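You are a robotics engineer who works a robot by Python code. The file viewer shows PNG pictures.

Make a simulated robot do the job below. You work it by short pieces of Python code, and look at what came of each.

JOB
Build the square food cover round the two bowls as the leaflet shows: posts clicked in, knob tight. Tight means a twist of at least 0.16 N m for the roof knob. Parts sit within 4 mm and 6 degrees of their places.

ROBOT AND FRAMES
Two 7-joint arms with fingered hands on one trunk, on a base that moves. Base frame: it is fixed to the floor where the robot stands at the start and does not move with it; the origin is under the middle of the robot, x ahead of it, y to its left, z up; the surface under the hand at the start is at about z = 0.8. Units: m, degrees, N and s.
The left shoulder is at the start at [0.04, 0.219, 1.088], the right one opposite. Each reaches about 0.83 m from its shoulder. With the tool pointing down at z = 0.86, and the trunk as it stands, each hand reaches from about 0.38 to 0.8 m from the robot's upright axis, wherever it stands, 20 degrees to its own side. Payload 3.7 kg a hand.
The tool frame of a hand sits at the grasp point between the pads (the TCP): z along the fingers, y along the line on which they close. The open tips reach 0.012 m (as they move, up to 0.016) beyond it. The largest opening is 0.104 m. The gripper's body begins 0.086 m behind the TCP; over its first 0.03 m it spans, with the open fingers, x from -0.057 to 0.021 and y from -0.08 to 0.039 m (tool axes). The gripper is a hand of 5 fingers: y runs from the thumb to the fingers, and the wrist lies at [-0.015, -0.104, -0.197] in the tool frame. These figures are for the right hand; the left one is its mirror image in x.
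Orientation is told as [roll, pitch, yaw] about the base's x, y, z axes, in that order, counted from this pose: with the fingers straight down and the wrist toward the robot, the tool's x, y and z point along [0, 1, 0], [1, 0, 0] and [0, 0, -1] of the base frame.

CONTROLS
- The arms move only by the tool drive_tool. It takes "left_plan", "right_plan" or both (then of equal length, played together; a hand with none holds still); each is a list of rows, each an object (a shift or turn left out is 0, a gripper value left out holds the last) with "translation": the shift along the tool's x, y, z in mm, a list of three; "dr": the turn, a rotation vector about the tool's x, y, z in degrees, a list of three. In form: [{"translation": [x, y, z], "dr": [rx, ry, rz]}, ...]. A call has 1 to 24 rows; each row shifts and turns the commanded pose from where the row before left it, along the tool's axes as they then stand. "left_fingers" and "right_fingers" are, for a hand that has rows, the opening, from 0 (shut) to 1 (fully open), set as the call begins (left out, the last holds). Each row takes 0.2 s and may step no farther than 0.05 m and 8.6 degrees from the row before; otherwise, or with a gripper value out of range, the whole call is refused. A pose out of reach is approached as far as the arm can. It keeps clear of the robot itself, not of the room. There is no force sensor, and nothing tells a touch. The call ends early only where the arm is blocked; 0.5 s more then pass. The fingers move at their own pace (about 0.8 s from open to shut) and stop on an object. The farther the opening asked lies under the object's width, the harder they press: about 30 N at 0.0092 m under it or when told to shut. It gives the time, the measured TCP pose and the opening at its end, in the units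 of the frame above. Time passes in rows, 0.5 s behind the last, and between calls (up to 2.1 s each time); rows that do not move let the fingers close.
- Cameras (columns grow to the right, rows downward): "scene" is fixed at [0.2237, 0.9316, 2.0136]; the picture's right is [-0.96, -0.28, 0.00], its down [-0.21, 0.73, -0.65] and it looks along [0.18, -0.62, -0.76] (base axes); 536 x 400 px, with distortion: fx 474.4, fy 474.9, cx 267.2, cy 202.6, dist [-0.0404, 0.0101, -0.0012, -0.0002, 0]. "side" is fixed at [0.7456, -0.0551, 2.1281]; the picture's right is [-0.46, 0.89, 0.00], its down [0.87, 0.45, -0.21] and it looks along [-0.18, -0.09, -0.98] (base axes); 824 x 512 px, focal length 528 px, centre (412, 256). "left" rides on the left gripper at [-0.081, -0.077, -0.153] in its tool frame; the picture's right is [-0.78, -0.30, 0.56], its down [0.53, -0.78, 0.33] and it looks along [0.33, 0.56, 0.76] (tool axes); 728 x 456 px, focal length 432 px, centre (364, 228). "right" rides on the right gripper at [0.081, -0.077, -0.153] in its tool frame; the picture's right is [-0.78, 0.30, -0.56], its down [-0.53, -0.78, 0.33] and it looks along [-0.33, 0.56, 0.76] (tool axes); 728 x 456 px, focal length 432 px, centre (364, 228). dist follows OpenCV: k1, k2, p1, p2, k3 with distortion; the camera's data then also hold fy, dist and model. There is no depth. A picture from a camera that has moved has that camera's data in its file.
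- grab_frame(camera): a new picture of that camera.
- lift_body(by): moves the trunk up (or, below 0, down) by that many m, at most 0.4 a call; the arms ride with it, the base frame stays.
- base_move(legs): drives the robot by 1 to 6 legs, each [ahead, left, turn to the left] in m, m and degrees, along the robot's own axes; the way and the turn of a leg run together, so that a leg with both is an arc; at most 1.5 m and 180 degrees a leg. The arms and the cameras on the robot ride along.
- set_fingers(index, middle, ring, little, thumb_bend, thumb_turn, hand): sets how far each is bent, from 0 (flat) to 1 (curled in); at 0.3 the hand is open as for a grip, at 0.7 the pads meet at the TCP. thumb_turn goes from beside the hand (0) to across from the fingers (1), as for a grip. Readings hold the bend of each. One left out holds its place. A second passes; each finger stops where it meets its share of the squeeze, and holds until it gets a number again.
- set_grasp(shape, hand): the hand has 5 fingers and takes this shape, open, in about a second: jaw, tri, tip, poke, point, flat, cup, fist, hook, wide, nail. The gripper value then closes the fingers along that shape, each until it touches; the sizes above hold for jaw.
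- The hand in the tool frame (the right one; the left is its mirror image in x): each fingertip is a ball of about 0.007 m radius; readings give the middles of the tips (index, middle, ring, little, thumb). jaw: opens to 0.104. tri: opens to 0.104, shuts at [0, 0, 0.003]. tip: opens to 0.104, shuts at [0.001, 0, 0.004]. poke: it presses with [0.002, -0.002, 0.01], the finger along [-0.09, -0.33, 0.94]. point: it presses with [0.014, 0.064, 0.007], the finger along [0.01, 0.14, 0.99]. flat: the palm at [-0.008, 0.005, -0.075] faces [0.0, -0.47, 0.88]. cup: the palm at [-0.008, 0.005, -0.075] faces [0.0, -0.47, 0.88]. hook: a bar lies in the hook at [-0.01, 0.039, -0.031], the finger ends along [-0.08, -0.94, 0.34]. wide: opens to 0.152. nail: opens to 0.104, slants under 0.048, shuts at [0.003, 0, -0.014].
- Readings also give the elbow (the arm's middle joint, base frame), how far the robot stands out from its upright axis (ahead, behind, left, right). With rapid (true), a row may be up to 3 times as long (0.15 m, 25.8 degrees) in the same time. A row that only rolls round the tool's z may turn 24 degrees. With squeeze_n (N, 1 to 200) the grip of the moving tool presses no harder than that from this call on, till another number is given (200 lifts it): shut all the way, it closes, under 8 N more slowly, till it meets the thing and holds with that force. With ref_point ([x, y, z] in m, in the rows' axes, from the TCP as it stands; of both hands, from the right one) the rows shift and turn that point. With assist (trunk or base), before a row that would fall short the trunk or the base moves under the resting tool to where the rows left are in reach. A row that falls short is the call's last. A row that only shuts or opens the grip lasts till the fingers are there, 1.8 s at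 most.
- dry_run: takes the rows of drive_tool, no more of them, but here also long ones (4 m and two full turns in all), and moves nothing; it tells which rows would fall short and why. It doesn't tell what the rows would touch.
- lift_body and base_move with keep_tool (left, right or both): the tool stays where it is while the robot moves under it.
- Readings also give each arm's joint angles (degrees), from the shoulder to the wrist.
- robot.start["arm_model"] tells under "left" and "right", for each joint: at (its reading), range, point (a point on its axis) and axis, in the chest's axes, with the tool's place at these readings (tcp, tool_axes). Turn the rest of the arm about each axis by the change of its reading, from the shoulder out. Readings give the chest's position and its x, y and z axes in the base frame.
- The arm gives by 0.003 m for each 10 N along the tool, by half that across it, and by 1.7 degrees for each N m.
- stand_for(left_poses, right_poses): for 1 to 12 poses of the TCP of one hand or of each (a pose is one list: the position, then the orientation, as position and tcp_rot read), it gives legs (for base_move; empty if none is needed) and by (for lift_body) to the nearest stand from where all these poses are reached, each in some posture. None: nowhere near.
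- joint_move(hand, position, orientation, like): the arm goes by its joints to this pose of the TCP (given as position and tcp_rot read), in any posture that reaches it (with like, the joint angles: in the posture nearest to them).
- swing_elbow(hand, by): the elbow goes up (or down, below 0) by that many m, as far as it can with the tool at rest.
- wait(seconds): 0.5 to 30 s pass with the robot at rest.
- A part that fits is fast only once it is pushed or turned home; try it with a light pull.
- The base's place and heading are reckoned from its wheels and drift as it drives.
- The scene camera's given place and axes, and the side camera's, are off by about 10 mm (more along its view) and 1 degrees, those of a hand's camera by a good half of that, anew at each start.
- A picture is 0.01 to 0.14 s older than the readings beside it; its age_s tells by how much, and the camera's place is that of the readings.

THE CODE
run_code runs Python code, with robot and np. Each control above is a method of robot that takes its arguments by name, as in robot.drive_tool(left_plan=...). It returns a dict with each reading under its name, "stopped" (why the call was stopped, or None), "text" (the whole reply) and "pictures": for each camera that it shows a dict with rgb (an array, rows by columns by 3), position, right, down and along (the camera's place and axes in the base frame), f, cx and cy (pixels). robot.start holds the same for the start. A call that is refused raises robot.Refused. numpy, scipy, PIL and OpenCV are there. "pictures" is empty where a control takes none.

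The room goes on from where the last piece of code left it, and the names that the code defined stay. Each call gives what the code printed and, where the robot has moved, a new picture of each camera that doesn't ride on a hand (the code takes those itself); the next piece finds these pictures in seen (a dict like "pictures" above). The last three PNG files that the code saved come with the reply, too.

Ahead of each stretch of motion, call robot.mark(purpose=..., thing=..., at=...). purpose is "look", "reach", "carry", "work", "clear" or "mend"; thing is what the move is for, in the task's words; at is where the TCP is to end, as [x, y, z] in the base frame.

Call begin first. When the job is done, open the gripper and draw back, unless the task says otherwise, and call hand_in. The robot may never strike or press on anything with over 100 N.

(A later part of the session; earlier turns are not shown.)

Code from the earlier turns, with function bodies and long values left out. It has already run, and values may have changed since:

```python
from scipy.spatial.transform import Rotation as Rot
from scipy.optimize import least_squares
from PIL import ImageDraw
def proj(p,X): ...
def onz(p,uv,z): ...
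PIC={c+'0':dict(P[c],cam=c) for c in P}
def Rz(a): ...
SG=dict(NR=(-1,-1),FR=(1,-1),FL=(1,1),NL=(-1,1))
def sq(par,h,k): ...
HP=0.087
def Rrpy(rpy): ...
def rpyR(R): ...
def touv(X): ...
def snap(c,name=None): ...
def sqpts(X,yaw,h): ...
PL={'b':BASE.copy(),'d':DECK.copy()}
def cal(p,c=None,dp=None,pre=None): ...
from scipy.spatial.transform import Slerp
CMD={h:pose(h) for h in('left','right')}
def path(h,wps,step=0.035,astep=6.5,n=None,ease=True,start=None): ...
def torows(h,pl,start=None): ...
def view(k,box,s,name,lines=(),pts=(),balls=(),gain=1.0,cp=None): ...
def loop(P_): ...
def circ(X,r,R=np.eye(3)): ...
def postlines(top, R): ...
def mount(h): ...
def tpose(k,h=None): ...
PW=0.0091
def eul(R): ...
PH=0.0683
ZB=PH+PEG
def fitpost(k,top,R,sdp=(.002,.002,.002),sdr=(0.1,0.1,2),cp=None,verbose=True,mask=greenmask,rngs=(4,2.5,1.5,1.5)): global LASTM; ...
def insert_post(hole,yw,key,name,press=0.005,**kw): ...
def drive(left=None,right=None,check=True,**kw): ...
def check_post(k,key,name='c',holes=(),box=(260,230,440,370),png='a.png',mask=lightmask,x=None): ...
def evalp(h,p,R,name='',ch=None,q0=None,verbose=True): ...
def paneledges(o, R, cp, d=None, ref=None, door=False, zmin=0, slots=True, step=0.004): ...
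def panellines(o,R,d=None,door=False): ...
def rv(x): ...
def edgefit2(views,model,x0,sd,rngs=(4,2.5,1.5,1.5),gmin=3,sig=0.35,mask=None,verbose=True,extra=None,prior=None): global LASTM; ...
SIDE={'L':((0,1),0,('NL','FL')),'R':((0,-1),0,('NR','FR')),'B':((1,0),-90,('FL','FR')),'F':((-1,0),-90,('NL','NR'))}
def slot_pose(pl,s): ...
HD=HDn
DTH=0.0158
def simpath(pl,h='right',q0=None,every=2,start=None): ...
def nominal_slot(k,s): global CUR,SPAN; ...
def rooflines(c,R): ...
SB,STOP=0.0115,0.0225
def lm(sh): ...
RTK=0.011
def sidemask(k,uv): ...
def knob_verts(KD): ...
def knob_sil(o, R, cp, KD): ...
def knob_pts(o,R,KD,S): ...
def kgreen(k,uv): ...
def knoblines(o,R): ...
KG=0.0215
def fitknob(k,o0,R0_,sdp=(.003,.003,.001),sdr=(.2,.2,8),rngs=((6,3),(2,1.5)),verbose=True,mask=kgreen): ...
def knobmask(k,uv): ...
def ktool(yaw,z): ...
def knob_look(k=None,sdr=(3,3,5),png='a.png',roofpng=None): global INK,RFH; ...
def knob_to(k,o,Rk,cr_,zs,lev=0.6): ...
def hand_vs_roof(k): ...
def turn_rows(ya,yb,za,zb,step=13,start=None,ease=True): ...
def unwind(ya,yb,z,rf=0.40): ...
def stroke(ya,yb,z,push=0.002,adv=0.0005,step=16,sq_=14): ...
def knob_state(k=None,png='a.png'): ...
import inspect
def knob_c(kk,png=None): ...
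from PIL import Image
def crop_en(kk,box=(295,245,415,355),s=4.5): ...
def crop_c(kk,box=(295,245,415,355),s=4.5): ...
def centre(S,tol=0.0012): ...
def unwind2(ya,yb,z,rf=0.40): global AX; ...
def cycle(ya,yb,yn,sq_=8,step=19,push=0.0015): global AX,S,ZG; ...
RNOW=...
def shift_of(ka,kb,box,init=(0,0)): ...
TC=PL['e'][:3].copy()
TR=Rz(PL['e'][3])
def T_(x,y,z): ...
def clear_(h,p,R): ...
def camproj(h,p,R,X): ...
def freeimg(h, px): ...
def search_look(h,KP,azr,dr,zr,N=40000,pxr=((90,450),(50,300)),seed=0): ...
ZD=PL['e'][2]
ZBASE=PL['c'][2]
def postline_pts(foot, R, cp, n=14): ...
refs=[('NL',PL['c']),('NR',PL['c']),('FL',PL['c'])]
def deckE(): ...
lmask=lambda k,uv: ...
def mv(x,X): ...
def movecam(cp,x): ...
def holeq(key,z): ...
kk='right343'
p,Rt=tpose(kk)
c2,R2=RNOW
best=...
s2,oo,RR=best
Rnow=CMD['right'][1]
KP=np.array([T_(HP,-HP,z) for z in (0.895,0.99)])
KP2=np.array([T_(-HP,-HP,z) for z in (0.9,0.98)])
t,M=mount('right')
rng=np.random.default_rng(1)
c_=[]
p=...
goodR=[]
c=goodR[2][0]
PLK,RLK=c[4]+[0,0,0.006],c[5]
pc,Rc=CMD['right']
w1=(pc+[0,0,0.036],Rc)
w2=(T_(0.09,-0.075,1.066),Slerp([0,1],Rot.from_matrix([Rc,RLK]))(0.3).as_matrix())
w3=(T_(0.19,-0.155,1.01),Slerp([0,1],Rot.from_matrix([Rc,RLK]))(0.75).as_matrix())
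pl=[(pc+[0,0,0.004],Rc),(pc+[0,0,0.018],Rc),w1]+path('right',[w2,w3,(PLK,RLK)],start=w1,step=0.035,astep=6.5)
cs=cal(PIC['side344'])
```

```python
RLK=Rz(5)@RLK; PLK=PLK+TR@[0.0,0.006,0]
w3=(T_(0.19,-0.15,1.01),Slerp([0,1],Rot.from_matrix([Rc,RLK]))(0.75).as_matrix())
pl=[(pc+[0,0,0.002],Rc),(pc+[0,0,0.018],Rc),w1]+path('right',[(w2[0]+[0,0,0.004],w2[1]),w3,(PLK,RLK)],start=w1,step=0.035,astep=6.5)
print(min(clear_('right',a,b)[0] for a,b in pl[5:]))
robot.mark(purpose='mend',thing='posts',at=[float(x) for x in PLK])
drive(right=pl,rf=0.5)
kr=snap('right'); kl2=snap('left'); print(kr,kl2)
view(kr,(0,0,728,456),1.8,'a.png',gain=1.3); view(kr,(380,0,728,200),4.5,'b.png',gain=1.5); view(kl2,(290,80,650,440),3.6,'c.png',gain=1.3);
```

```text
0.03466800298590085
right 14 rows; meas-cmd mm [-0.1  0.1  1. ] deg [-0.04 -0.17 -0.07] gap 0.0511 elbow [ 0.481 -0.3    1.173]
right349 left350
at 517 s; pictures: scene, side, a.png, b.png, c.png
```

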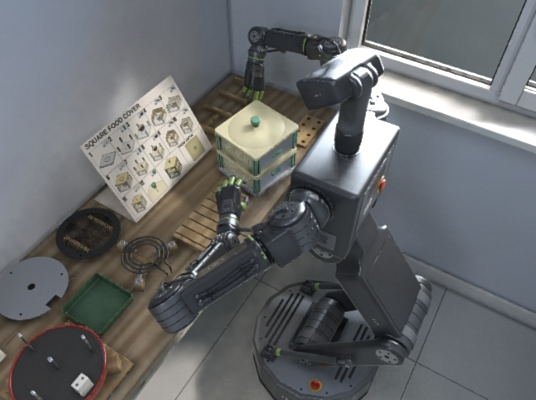

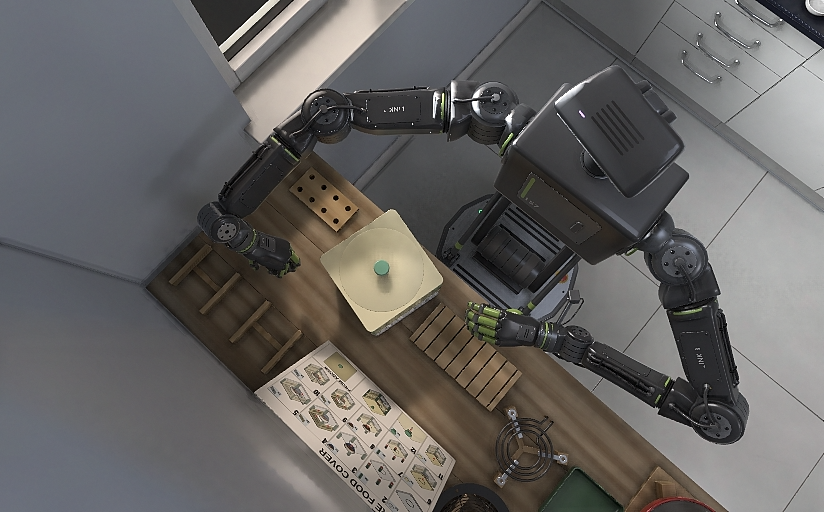

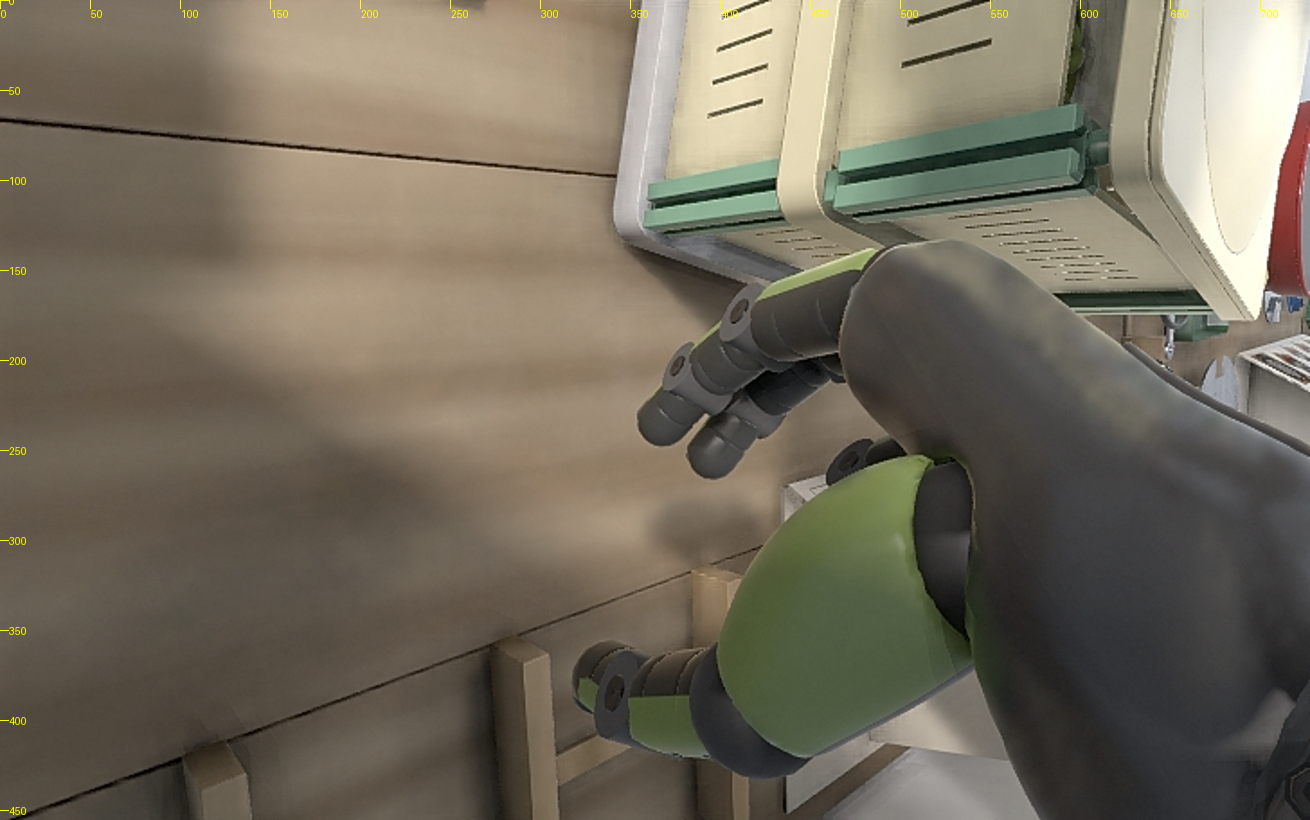

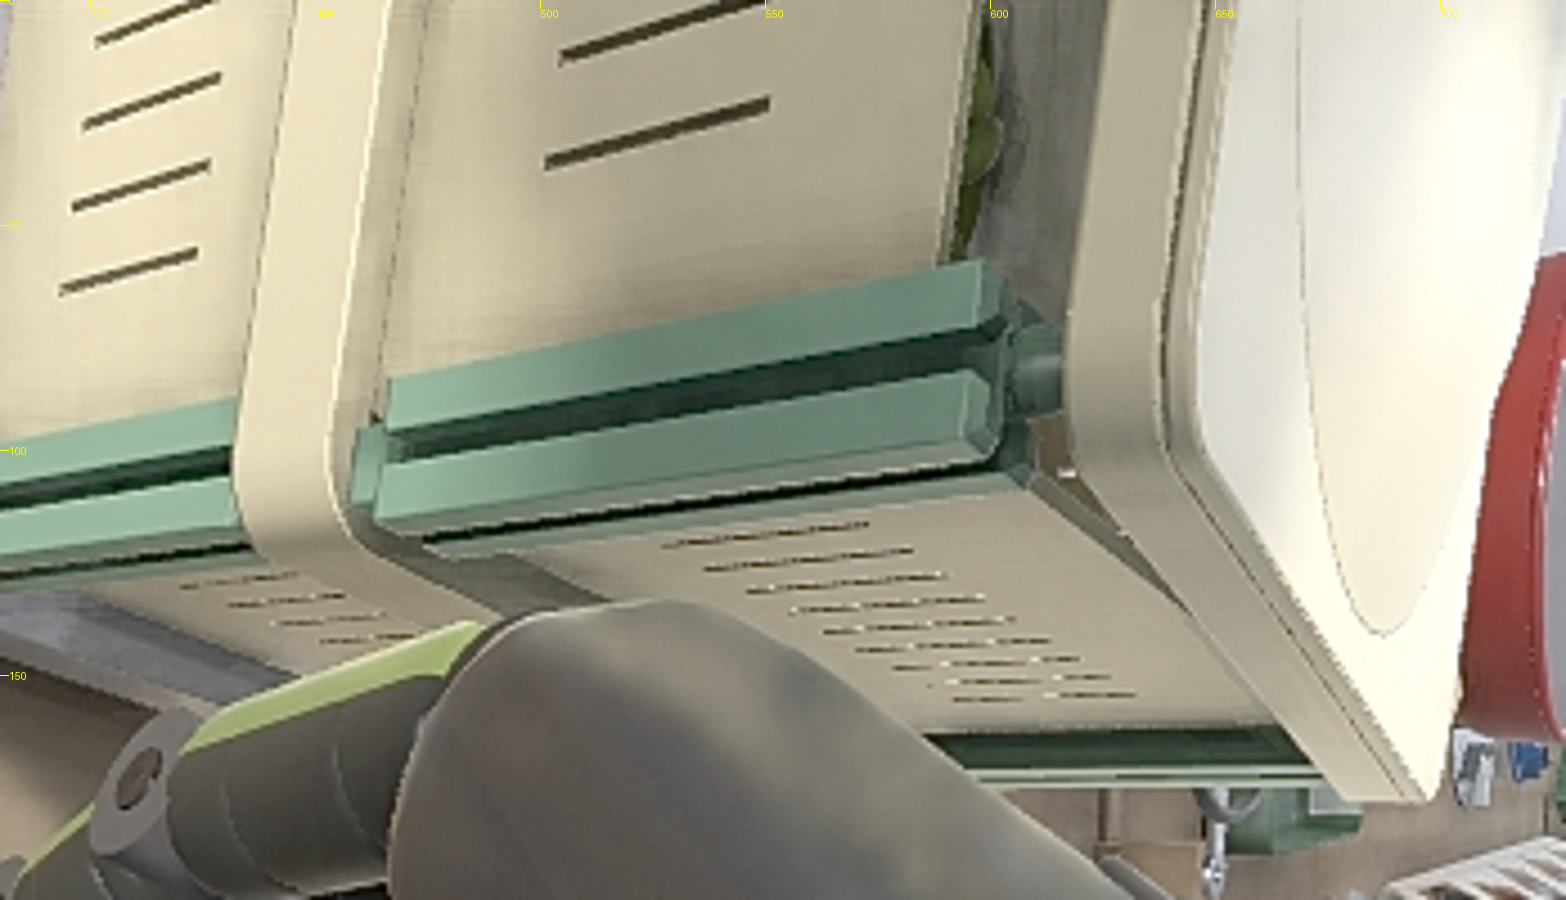

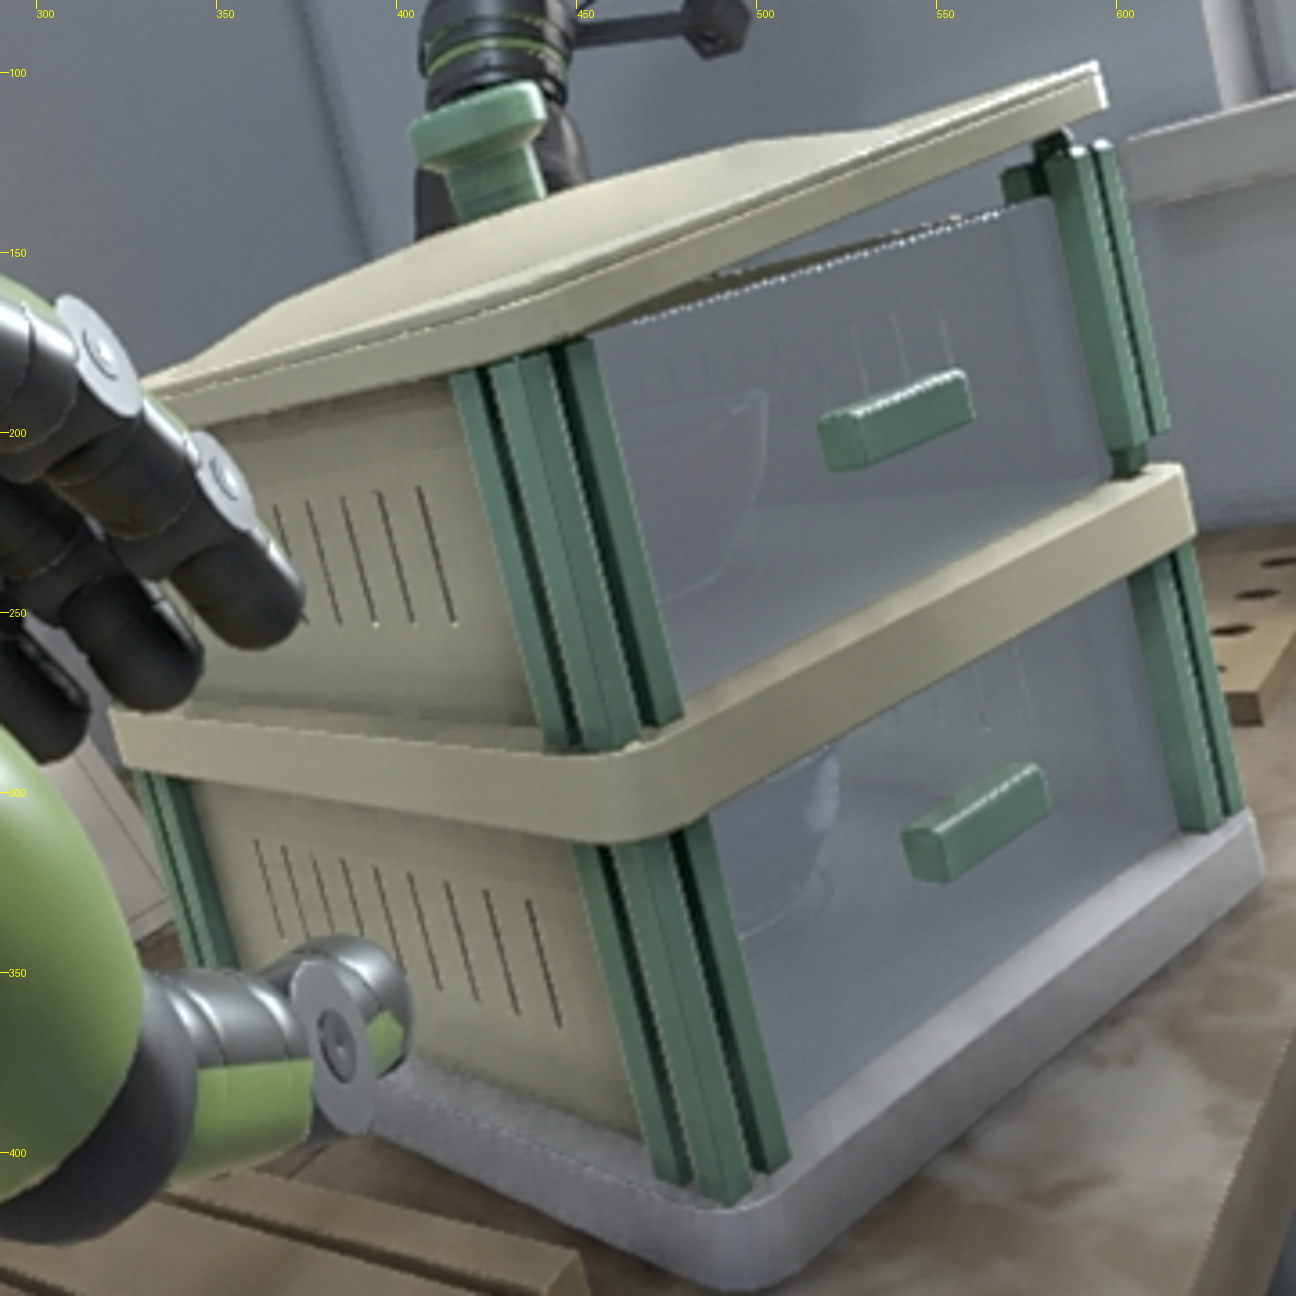

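```python
def camfix(k,refs,edges,mask,sd=[.003]*3+[.5]*3):
    cp=cal(PIC[k]); X=[];D=[]
    for (sx,sy,z,ta,tb) in edges:
        for t_ in np.linspace(ta,tb,24):
            X.append(T_(sx*0.1,t_,z) if sx else T_(t_,sy*0.1,z)); D.append(TR@([0,1,0] if sx else [1,0,0]))
    Xs,Ds=np.array(X),np.array(D)
    for key,pl_ in refs:
        X,D=postline_pts(sq(pl_,HP,key),Rz(pl_[3]),cp); Xs=np.vstack([Xs,X]); Ds=np.vstack([Ds,D])
    uv=proj(cp,Xs); ok=(uv[:,0]>6)&(uv[:,0]<722)&(uv[:,1]>6)&(uv[:,1]<450); Xs,Ds=Xs[ok],Ds[ok]
    x,cv,sc=edgefit2([(k,cp)],lambda x,k,cp:(mv(x,Xs),Ds,np.zeros(len(Xs),bool)),np.zeros(6),sd,rngs=(5,3,2,1.5,1.5),mask=mask)
    print('cam fix',(x[:3]*1000).round(1),x[3:].round(2),round(sc)); return movecam(cp,x)
rmask=lambda k,uv:((uv[:,1]<132)|((uv[:,0]<440)&(uv[:,1]<155))).astype(float)
cpR=camfix(kr,[('FR',PL['c'])],[(0,-1,ZD,0,0.088),(0,-1,ZD-DTH,0,0.088),(1,0,ZD,-0.088,-0.03),(1,0,ZD-DTH,-0.088,-0.03),(0,-1,ZBASE,0,0.088),(1,0,ZBASE,-0.088,0)],rmask)
b=sq(PL['e'],HP,'FR')
t_,R_,cv=fitpost(kr,b+[0,0,ZB+0.008],TR,sdp=(.002,.002,.002),sdr=(2,2,3),cp=cpR,rngs=(4,2.5,1.5,1.5))
print('FR foot',(TR.T@(t_-R_@[0,0,ZB]-b)*1000).round(1),'top',(TR.T@(t_-b-[0,0,ZB])*1000).round(1),'lean',eul(TR.T@R_))
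c2,R2=RNOW
def roofhole(key): 
    X=c2+R2@[SG[key][0]*HP,SG[key][1]*HP,-RTK]; return (circ(X,0.004,R2),(255,0,255,255))
L=[(l,(255,0,0,120)) for l in postlines(sq(PL['c'],HP,'FR')+[0,0,ZB],Rz(PL['c'][3]))[1:]]+[loop(sqpts(PL['e'][:3],PL['e'][3],0.1))]+[(l,(0,0,255,140)) for l in postlines(t_,R_)]+[holeq('FR',ZD),roofhole('FR')]+rooflines(*RNOW)[:2]
a=np.array(view(kr,(430,60,510,140),10,None,lines=L,gain=1.5,cp=cpR))[:,:,:3]; b_=np.array(view(kr,(575,40,655,120),10,None,lines=L,gain=1.5,cp=cpR))[:,:,:3]
a2=np.array(view(kr,(430,60,510,140),10,None,gain=1.5,cp=cpR))[:,:,:3]; b2=np.array(view(kr,(575,40,655,120),10,None,gain=1.5,cp=cpR))[:,:,:3]
Image.fromarray(np.vstack([np.hstack([a,b_]),np.hstack([a2,b2])])).save('a.png')
```

```text
fit: n 254 used 207 inl 175 medres px 0.22
cam fix [ 0.5  2.4 -1.3] [-1.32  0.27  0.56] 160
  post scores [82, 87, 84, 79, 72] [0.0001 0.001  0.0004 0.4843 0.0964 0.2714]
FR foot [-2.4  7.9  5.8] top [-0.9  2.6  5.6] lean [4.11 0.61 7.01]
at 517 s; pictures: a.png
```

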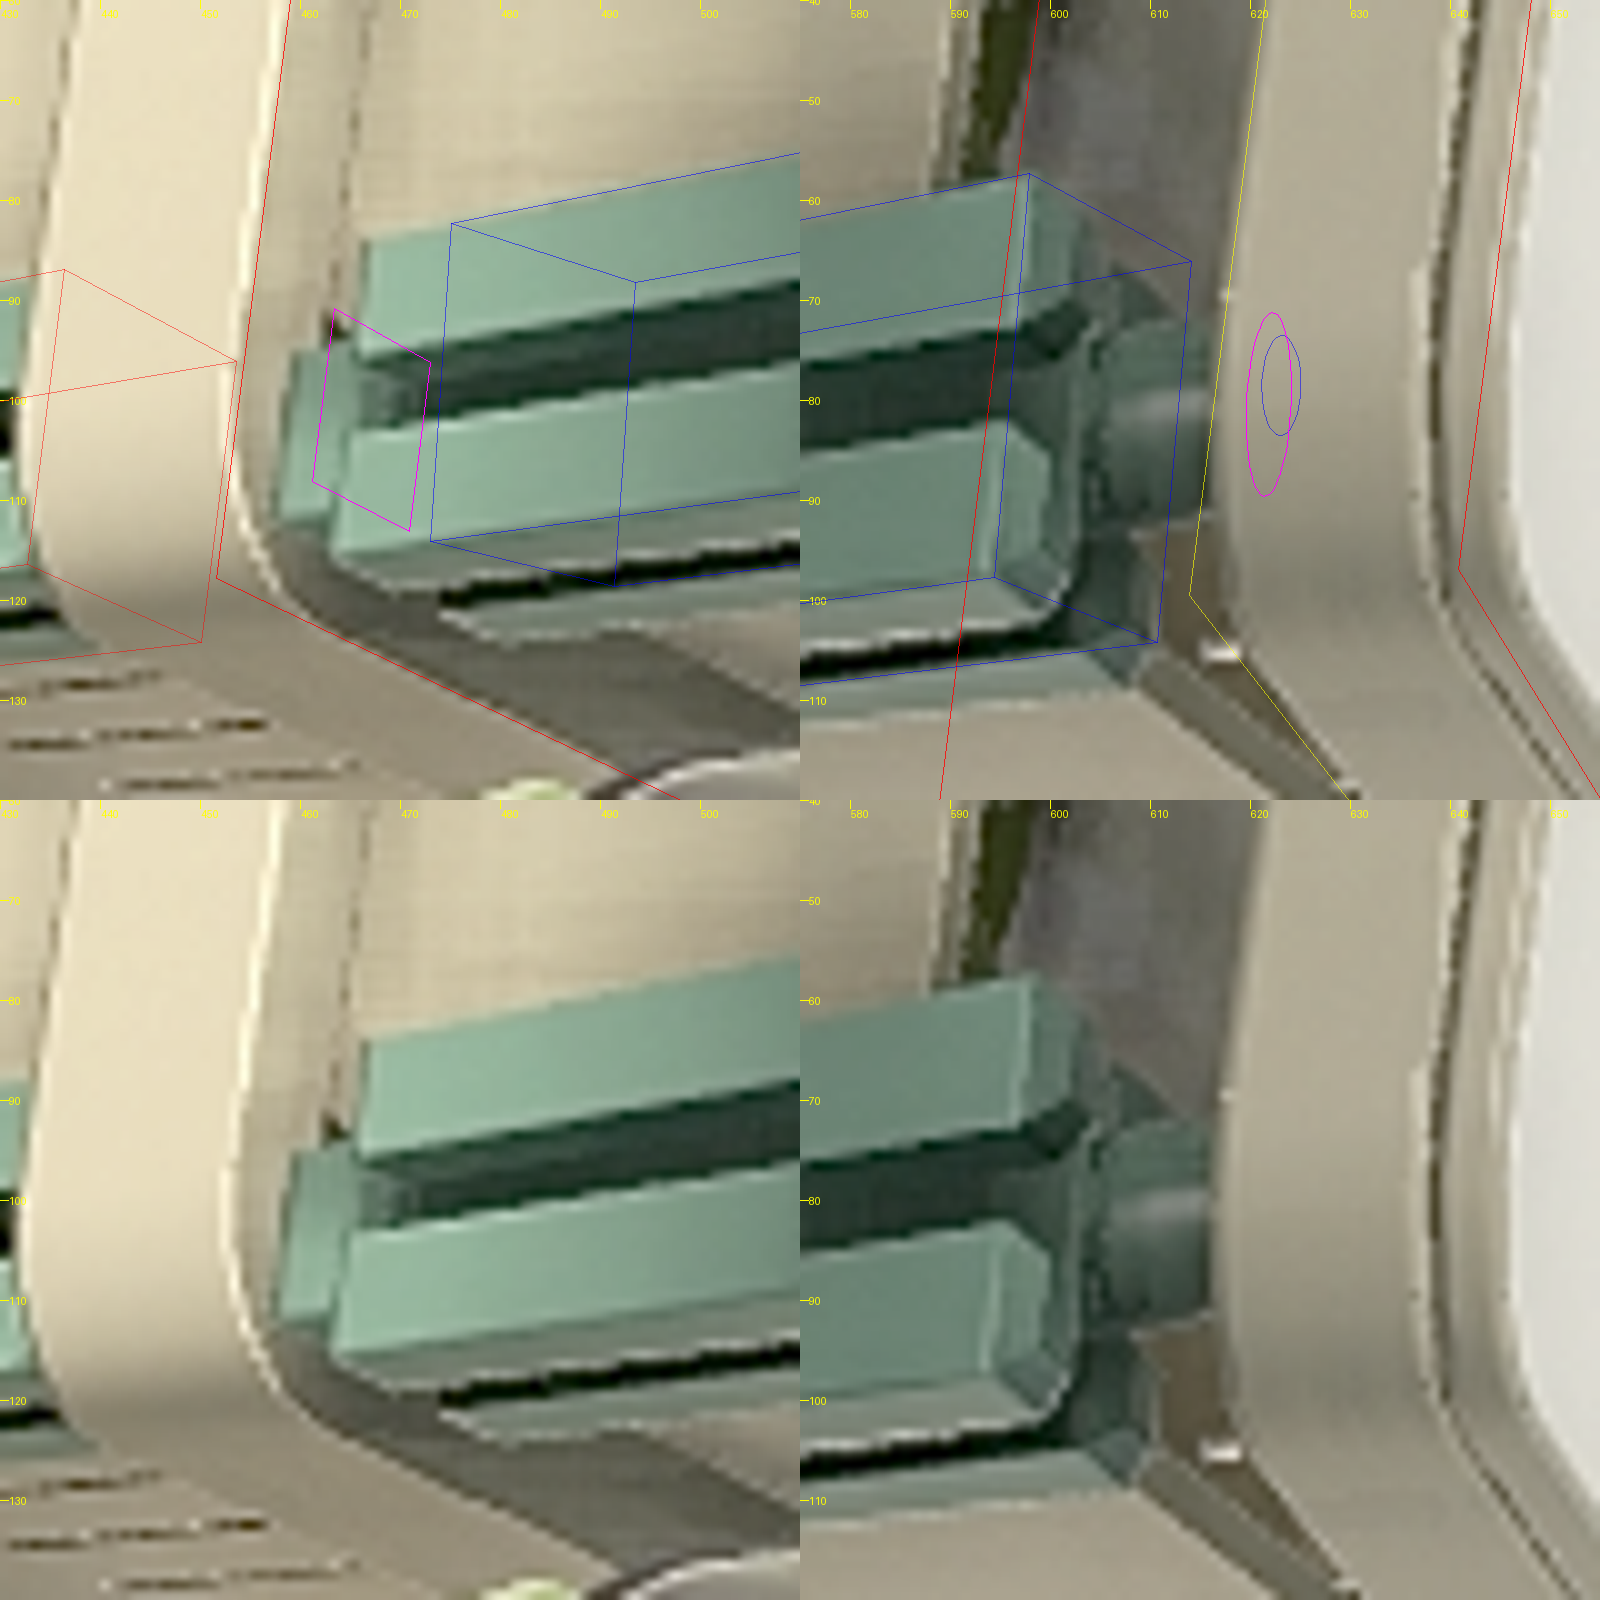

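```python
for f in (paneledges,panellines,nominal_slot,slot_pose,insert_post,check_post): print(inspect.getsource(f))
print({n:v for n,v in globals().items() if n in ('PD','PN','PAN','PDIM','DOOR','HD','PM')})
b=sq(PL['e'],HP,'FR')
obs=[((-1,-1,'b'),(466.8,84.0)),((1,-1,'b'),(463.0,115.3)),((-1,-1,'t'),(597.8,57.5)),((1,-1,'t'),(593.5,97.8)),((1,1,'b'),(481,124.3)),((1,1,'t'),(604,109.6)),((-1,-1,'p'),(459.3,95.0)),((1,-1,'p'),(457.7,112.0))]
def pts_(x):
    R=TR@rv(x[3:6]); f=b+TR@x[:3]; o=[]
    for (sx,sy,w),_ in obs:
        o.append(f+R@{'b':[sx*PW,sy*PW,0],'t':[sx*PW,sy*PW,PH-x[6]],'p':[sx*x[8],sy*x[8],-x[7]]}[w])
    return np.array(o)
def res(x):
    P=pts_(x); w=np.ones((len(obs),2)); w[5,0]=0.1; w[4,0]=0.3
    return np.r_[((proj(cpR,P)-np.array([o[1] for o in obs]))*w/0.4).ravel(),(P[6:,2].mean()-ZD-0.0002)/0.0002,(x[6]-0.002)/0.001,(x[8]-0.0049)/0.0002]
s=least_squares(res,[0.002,-0.003,0.008,0,0,0,0.002,0.008,0.005],x_scale=[.001]*3+[1]*3+[.001]*3); x=s.x
print('foot',(x[:3]*1000).round(1),'rot',x[3:6].round(1),'chamfer,peglen,peghalf',(x[6:]*1000).round(1),'res',s.fun.round(1)); print('sd',(np.sqrt(np.diag(np.linalg.inv(s.jac.T@s.jac)))*np.r_[[1000]*3,1,1,1,[1000]*3]).round(2))
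R=rv(x[3:6]); print('peg tip',((x[:3]+R@[0,0,-x[7]])*1000).round(1),'top peg tip',((x[:3]+R@[0,0,ZB]-[0,0,ZB])*1000).round(1),'roof hole',(TR.T@(c2+R2@[HP,-HP,-RTK]-b-[0,0,PH])*1000).round(1))
```

```text
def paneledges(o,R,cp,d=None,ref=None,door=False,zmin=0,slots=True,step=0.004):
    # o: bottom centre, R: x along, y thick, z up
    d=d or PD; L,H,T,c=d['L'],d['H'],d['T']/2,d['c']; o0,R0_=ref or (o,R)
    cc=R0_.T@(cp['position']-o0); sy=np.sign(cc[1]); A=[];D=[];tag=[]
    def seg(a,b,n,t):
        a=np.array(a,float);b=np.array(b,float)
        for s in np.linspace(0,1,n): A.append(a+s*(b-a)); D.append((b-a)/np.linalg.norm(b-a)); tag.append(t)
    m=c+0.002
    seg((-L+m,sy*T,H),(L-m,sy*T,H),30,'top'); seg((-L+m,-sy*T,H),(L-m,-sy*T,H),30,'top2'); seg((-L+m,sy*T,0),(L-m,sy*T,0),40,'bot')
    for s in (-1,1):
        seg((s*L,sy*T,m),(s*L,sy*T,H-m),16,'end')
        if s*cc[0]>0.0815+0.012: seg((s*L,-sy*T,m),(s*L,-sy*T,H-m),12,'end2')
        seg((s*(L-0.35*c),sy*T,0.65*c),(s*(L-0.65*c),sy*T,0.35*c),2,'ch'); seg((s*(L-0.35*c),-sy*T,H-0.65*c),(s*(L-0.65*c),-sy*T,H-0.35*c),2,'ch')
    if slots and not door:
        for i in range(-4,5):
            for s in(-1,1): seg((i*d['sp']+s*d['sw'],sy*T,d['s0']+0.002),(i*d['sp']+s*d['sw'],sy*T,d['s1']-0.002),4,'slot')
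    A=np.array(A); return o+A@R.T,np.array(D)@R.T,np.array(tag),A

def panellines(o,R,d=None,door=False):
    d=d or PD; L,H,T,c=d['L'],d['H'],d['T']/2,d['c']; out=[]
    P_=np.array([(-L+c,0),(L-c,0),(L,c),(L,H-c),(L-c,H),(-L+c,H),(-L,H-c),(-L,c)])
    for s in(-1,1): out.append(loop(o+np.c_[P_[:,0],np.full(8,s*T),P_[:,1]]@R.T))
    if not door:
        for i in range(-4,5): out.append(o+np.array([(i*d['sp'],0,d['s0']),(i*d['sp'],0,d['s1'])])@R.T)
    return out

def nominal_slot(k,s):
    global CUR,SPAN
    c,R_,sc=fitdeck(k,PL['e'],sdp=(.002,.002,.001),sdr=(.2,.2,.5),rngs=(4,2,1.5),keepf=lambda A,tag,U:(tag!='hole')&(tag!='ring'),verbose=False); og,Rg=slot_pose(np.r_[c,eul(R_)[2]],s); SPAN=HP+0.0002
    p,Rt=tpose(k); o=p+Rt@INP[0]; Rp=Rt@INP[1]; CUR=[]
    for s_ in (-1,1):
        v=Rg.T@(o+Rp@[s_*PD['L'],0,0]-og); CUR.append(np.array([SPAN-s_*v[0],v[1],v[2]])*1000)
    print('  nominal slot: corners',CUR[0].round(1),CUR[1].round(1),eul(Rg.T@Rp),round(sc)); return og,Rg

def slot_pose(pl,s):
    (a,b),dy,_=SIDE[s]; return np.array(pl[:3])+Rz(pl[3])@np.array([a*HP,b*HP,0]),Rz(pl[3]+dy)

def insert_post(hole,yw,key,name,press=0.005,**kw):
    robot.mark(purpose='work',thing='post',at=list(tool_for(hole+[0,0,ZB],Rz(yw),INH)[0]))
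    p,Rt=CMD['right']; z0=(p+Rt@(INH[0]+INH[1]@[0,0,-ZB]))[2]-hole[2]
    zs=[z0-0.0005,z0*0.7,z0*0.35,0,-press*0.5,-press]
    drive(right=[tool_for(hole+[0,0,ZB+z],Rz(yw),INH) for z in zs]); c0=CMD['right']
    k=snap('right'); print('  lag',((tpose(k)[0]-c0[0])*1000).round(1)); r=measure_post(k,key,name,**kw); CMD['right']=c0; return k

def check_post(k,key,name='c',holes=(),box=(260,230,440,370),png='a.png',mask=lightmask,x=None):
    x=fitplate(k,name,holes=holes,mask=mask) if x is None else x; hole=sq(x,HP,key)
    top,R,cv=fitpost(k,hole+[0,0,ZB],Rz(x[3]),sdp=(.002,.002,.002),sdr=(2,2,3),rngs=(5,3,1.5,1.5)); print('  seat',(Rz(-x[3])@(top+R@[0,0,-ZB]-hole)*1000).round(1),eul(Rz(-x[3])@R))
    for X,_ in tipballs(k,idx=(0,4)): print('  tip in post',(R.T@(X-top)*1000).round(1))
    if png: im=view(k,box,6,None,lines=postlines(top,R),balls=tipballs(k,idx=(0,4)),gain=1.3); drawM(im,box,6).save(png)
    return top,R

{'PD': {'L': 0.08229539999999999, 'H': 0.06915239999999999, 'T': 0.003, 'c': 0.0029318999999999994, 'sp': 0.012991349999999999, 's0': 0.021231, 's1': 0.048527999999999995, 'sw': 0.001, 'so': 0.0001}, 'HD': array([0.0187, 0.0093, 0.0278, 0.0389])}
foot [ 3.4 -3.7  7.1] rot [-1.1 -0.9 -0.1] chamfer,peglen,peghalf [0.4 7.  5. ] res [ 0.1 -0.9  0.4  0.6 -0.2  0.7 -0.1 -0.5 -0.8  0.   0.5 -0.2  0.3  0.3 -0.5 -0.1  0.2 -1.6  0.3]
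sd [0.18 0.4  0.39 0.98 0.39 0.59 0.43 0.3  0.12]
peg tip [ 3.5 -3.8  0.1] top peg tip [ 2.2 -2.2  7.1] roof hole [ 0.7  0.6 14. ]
at 517 s; pictures: none, as the robot has not moved
```

```python
print(SIDE)
cpL=camfix(kl2,refs,[(-1,0,ZD,-0.088,0.088),(-1,0,ZD-DTH,-0.088,0.088),(0,1,ZD,-0.088,0.088),(0,1,ZD-DTH,-0.088,0.088)],lmask)
def hbox(z0,dx,dy):
    P=[T_(-HP-0.0015+dx-a*HD[1],dy+s*HD[0],z0+z) for a in (0,1) for s,z in ((-1,HD[2]),(1,HD[2]),(1,HD[3]),(-1,HD[3]))]; P=np.array(P)
    return [loop(P[:4]),loop(P[4:])]+[P[[i,i+4]] for i in range(4)]
L=hbox(ZD,0,0)+hbox(ZBASE,0,0)
og,Rg=slot_pose(PL['e'],'D' if 'D' in SIDE else list(SIDE)[-1]); L+=[(l,(0,0,255,120)) for l in panellines(og,Rg,door=True)]
view(kl2,(440,120,630,340),6,'a.png',lines=L,gain=1.4,cp=cpL);
```

```text
{'L': ((0, 1), 0, ('NL', 'FL')), 'R': ((0, -1), 0, ('NR', 'FR')), 'B': ((1, 0), -90, ('FL', 'FR')), 'F': ((-1, 0), -90, ('NL', 'NR'))}
  fit: n 492 used 380 inl 300 medres px 0.25
cam fix [-0.5  1.2  0.2] [ 0.4  -0.05  0.08] 268
at 517 s; pictures: a.png
```

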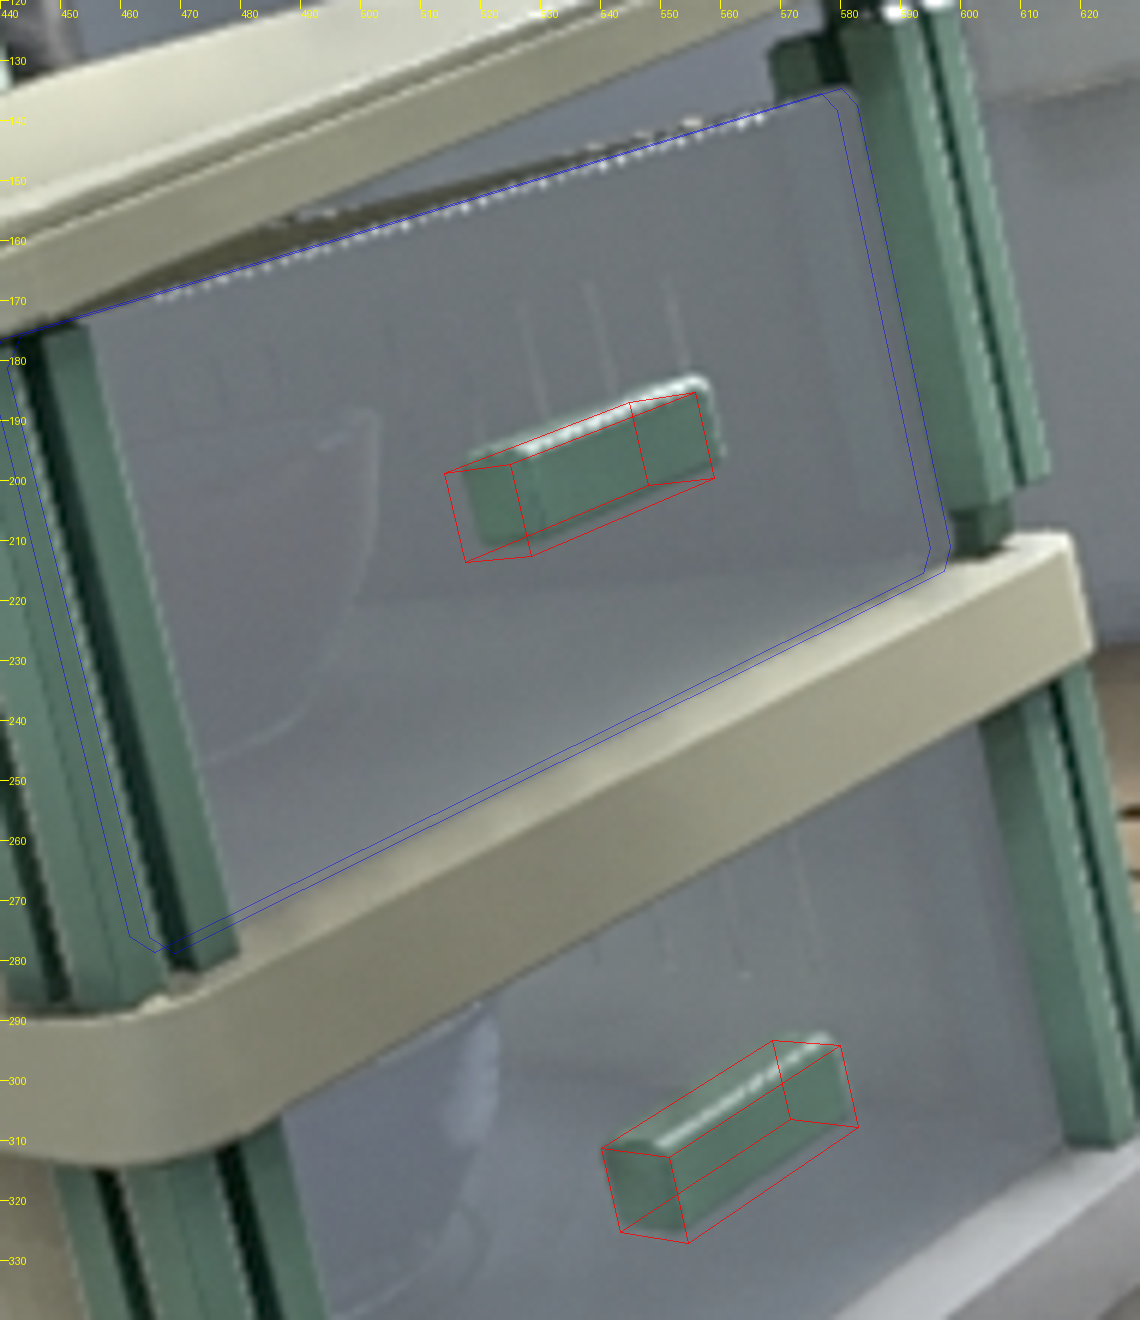

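```python
cands=[]
for kk,P_ in PIC.items():
    if P_['cam'] not in('right','left'): continue
    n=int(''.join(ch for ch in kk if ch.isdigit()))
    if n>290: continue
    try: cp_=cal(P_)
    except Exception: continue
    for nm,pl_ in (('deck',PL['e']),('base',PL['c'])):
        for key in ('NR','FR','FL','NL'):
            X=sq(pl_,HP,key); v=X-cp_['position']; d=np.linalg.norm(v)
            if v@cp_['along']<0.05: continue
            uv=proj(cp_,np.array([X]))[0]
            if d<0.30 and 30<uv[0]<700 and 30<uv[1]<430 and freeimg(P_['cam'],uv[None])[0]>-25: cands.append((n,kk,nm,key,round(d,3),uv.round()))
print(len(cands))
sel=[c for c in cands if c[2]=='deck' and 150<c[0]<230]
print([(c[1],c[3],c[4]) for c in sel])
tiles=[]
for c in sorted(sel,key=lambda c:c[4])[:24]:
    x,y=c[5].astype(int); im=view(c[1],(x-27,y-27,x+27,y+27),5,None,gain=1.5); ImageDraw.Draw(im).text((20,250),c[1]+' '+c[3],fill=(255,0,0)); tiles.append(np.array(im)[:,:,:3])
while len(tiles)%6: tiles.append(np.zeros_like(tiles[0]))
Image.fromarray(np.vstack([np.hstack(tiles[i:i+6]) for i in range(0,len(tiles),6)])).save('a.png')
```

```text
Traceback (most recent call last):
  File "code368", line 4, in <module>
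    n=int(''.join(ch for ch in kk if ch.isdigit()))
ValueError: invalid literal for int() with base 10: ''
at 517 s; pictures: none, as the robot has not moved
```

```python
cands=[]
for kk,P_ in PIC.items():
    if P_['cam'] not in('right','left'): continue
    n=int('0'+''.join(ch for ch in kk if ch.isdigit()))
    if n>290 or n==0: continue
    try: cp_=cal(P_)
    except Exception: continue
    for nm,pl_ in (('deck',PL['e']),('base',PL['c'])):
        for key in ('NR','FR','FL','NL'):
            X=sq(pl_,HP,key); v=X-cp_['position']; d=np.linalg.norm(v)
            if v@cp_['along']<0.05: continue
            uv=proj(cp_,np.array([X]))[0]
            if d<0.30 and 30<uv[0]<700 and 30<uv[1]<430 and freeimg(P_['cam'],uv[None])[0]>-25: cands.append((n,kk,nm,key,round(d,3),uv.round()))
sel=[c for c in cands if c[2]=='deck' and 150<c[0]<230]
print(len(sel))
tiles=[]
for c in sorted(sel,key=lambda c:c[4])[:60:2]:
    x,y=c[5].astype(int); im=view(c[1],(x-27,y-27,x+27,y+27),5,None,gain=1.5); ImageDraw.Draw(im).text((20,250),c[1]+' '+c[3]+' '+str(c[4]),fill=(255,0,0)); tiles.append(np.array(im)[:,:,:3])
while len(tiles)%6: tiles.append(np.zeros_like(tiles[0]))
Image.fromarray(np.vstack([np.hstack(tiles[i:i+6]) for i in range(0,len(tiles),6)])).save('a.png')
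```

```text
32
at 517 s; pictures: a.png
```

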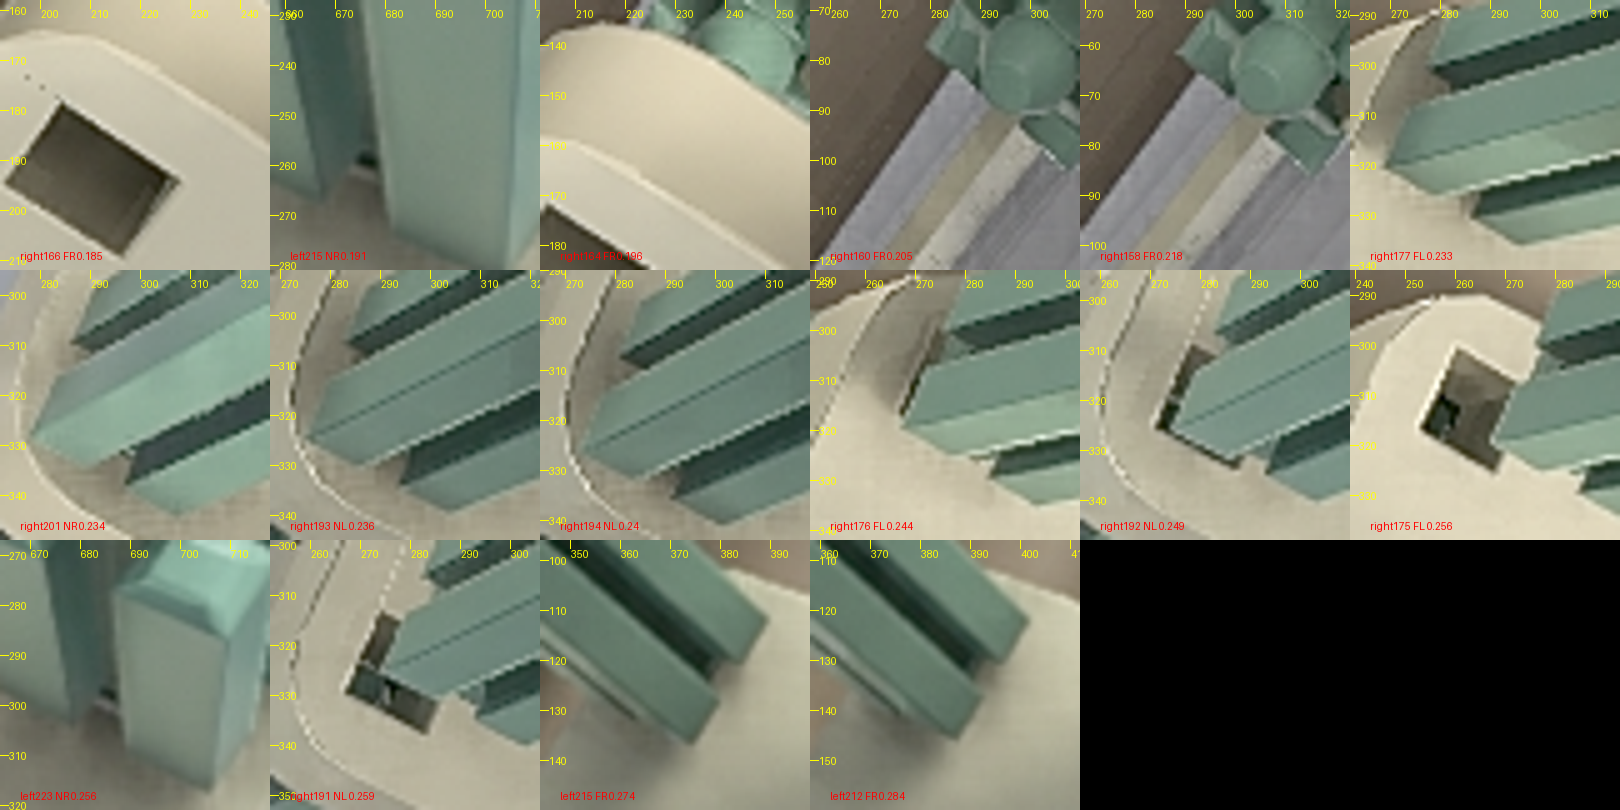

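```python
og,Rg=slot_pose(PL['e'],'B')
L=[(l,(255,0,0,150)) for l in postlines(sq(PL['e'],HP,'FL')+[0,0,ZB],TR)[1:]]+[(l,(0,0,255,150)) for l in panellines(og,Rg)]
a=np.array(view(kr,(500,95,690,185),8,None,gain=1.8,cp=cpR))[:,:,:3]; b_=np.array(view(kr,(500,95,690,185),8,None,lines=L,gain=1.8,cp=cpR))[:,:,:3]
Image.fromarray(np.vstack([a,b_])).save('a.png')
a=np.array(view(kl2,(585,190,625,225),20,None,gain=1.8))[:,:,:3]; b_=np.array(view(kr,(445,85,485,120),20,None,gain=1.3))[:,:,:3]
Image.fromarray(np.hstack([a,b_])).save('b.png')
# panel fit (R and B) from the right picture
for s in ('R','B'):
    og,Rg=slot_pose(PL['e'],s); X0,D0,tag,A=paneledges(og,Rg,cpR); uv=proj(cpR,X0)
    ok=(np.isin(tag,['slot','bot','top']))&(uv[:,1]>5)&(uv[:,0]<720)&(np.abs(A[:,0])<0.072)&((uv[:,1]<130)|(uv[:,1]<132+(uv[:,0]-540)*0.6))
    print(s,ok.sum(),set(tag[ok]))
for ch in (0,0.001,0.0015,0.002):
    def res(x):
        P=pts_(x); w=np.ones((len(obs),2)); w[5,0]=0.1; w[4,0]=0.3
        return np.r_[((proj(cpR,P)-np.array([o[1] for o in obs]))*w/0.4).ravel(),(P[6:,2].mean()-ZD-ch)/0.0002,(x[6]-0.002)/0.001,(x[8]-0.0049)/0.0002]
    s=least_squares(res,[0.002,-0.003,0.008,0,0,0,0.002,0.008,0.005],x_scale=[.001]*3+[1]*3+[.001]*3); x=s.x; R=rv(x[3:6])
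    print(ch,'cost',round(s.cost,1),'foot',(x[:3]*1000).round(1),'rot',x[3:6].round(1),(x[6:]*1000).round(1),'peg tip',((x[:3]+R@[0,0,-x[7]-ch])*1000).round(1),'top peg tip',((x[:3]+R@[0,0,ZB]-[0,0,ZB])*1000).round(1))
```

```text
R 26 {np.str_('slot'), np.str_('top'), np.str_('bot')}
B 109 {np.str_('slot'), np.str_('top'), np.str_('bot')}
0 cost 3.4 foot [ 3.3 -3.4  7. ] rot [-1.1 -0.9 -0.1] [0.3 7.  5. ] peg tip [ 3.4 -3.6 -0. ] top peg tip [ 2.2 -2.   6.9]
0.001 cost 2.7 foot [ 3.8 -4.7  7.8] rot [-1.2 -1.   0. ] [0.8 6.9 4.9] peg tip [ 4.  -4.9 -0.1] top peg tip [ 2.5 -3.1  7.8]
0.0015 cost 2.6 foot [ 4.1 -5.4  8.2] rot [-1.3 -1.   0.1] [1.  6.9 4.9] peg tip [ 4.2 -5.5 -0.1] top peg tip [ 2.7 -3.6  8.2]
0.002 cost 2.7 foot [ 4.3 -6.   8.7] rot [-1.4 -1.   0.1] [1.3 6.8 4.9] peg tip [ 4.5 -6.2 -0.1] top peg tip [ 2.9 -4.1  8.6]
at 517 s; pictures: a.png, b.png
```

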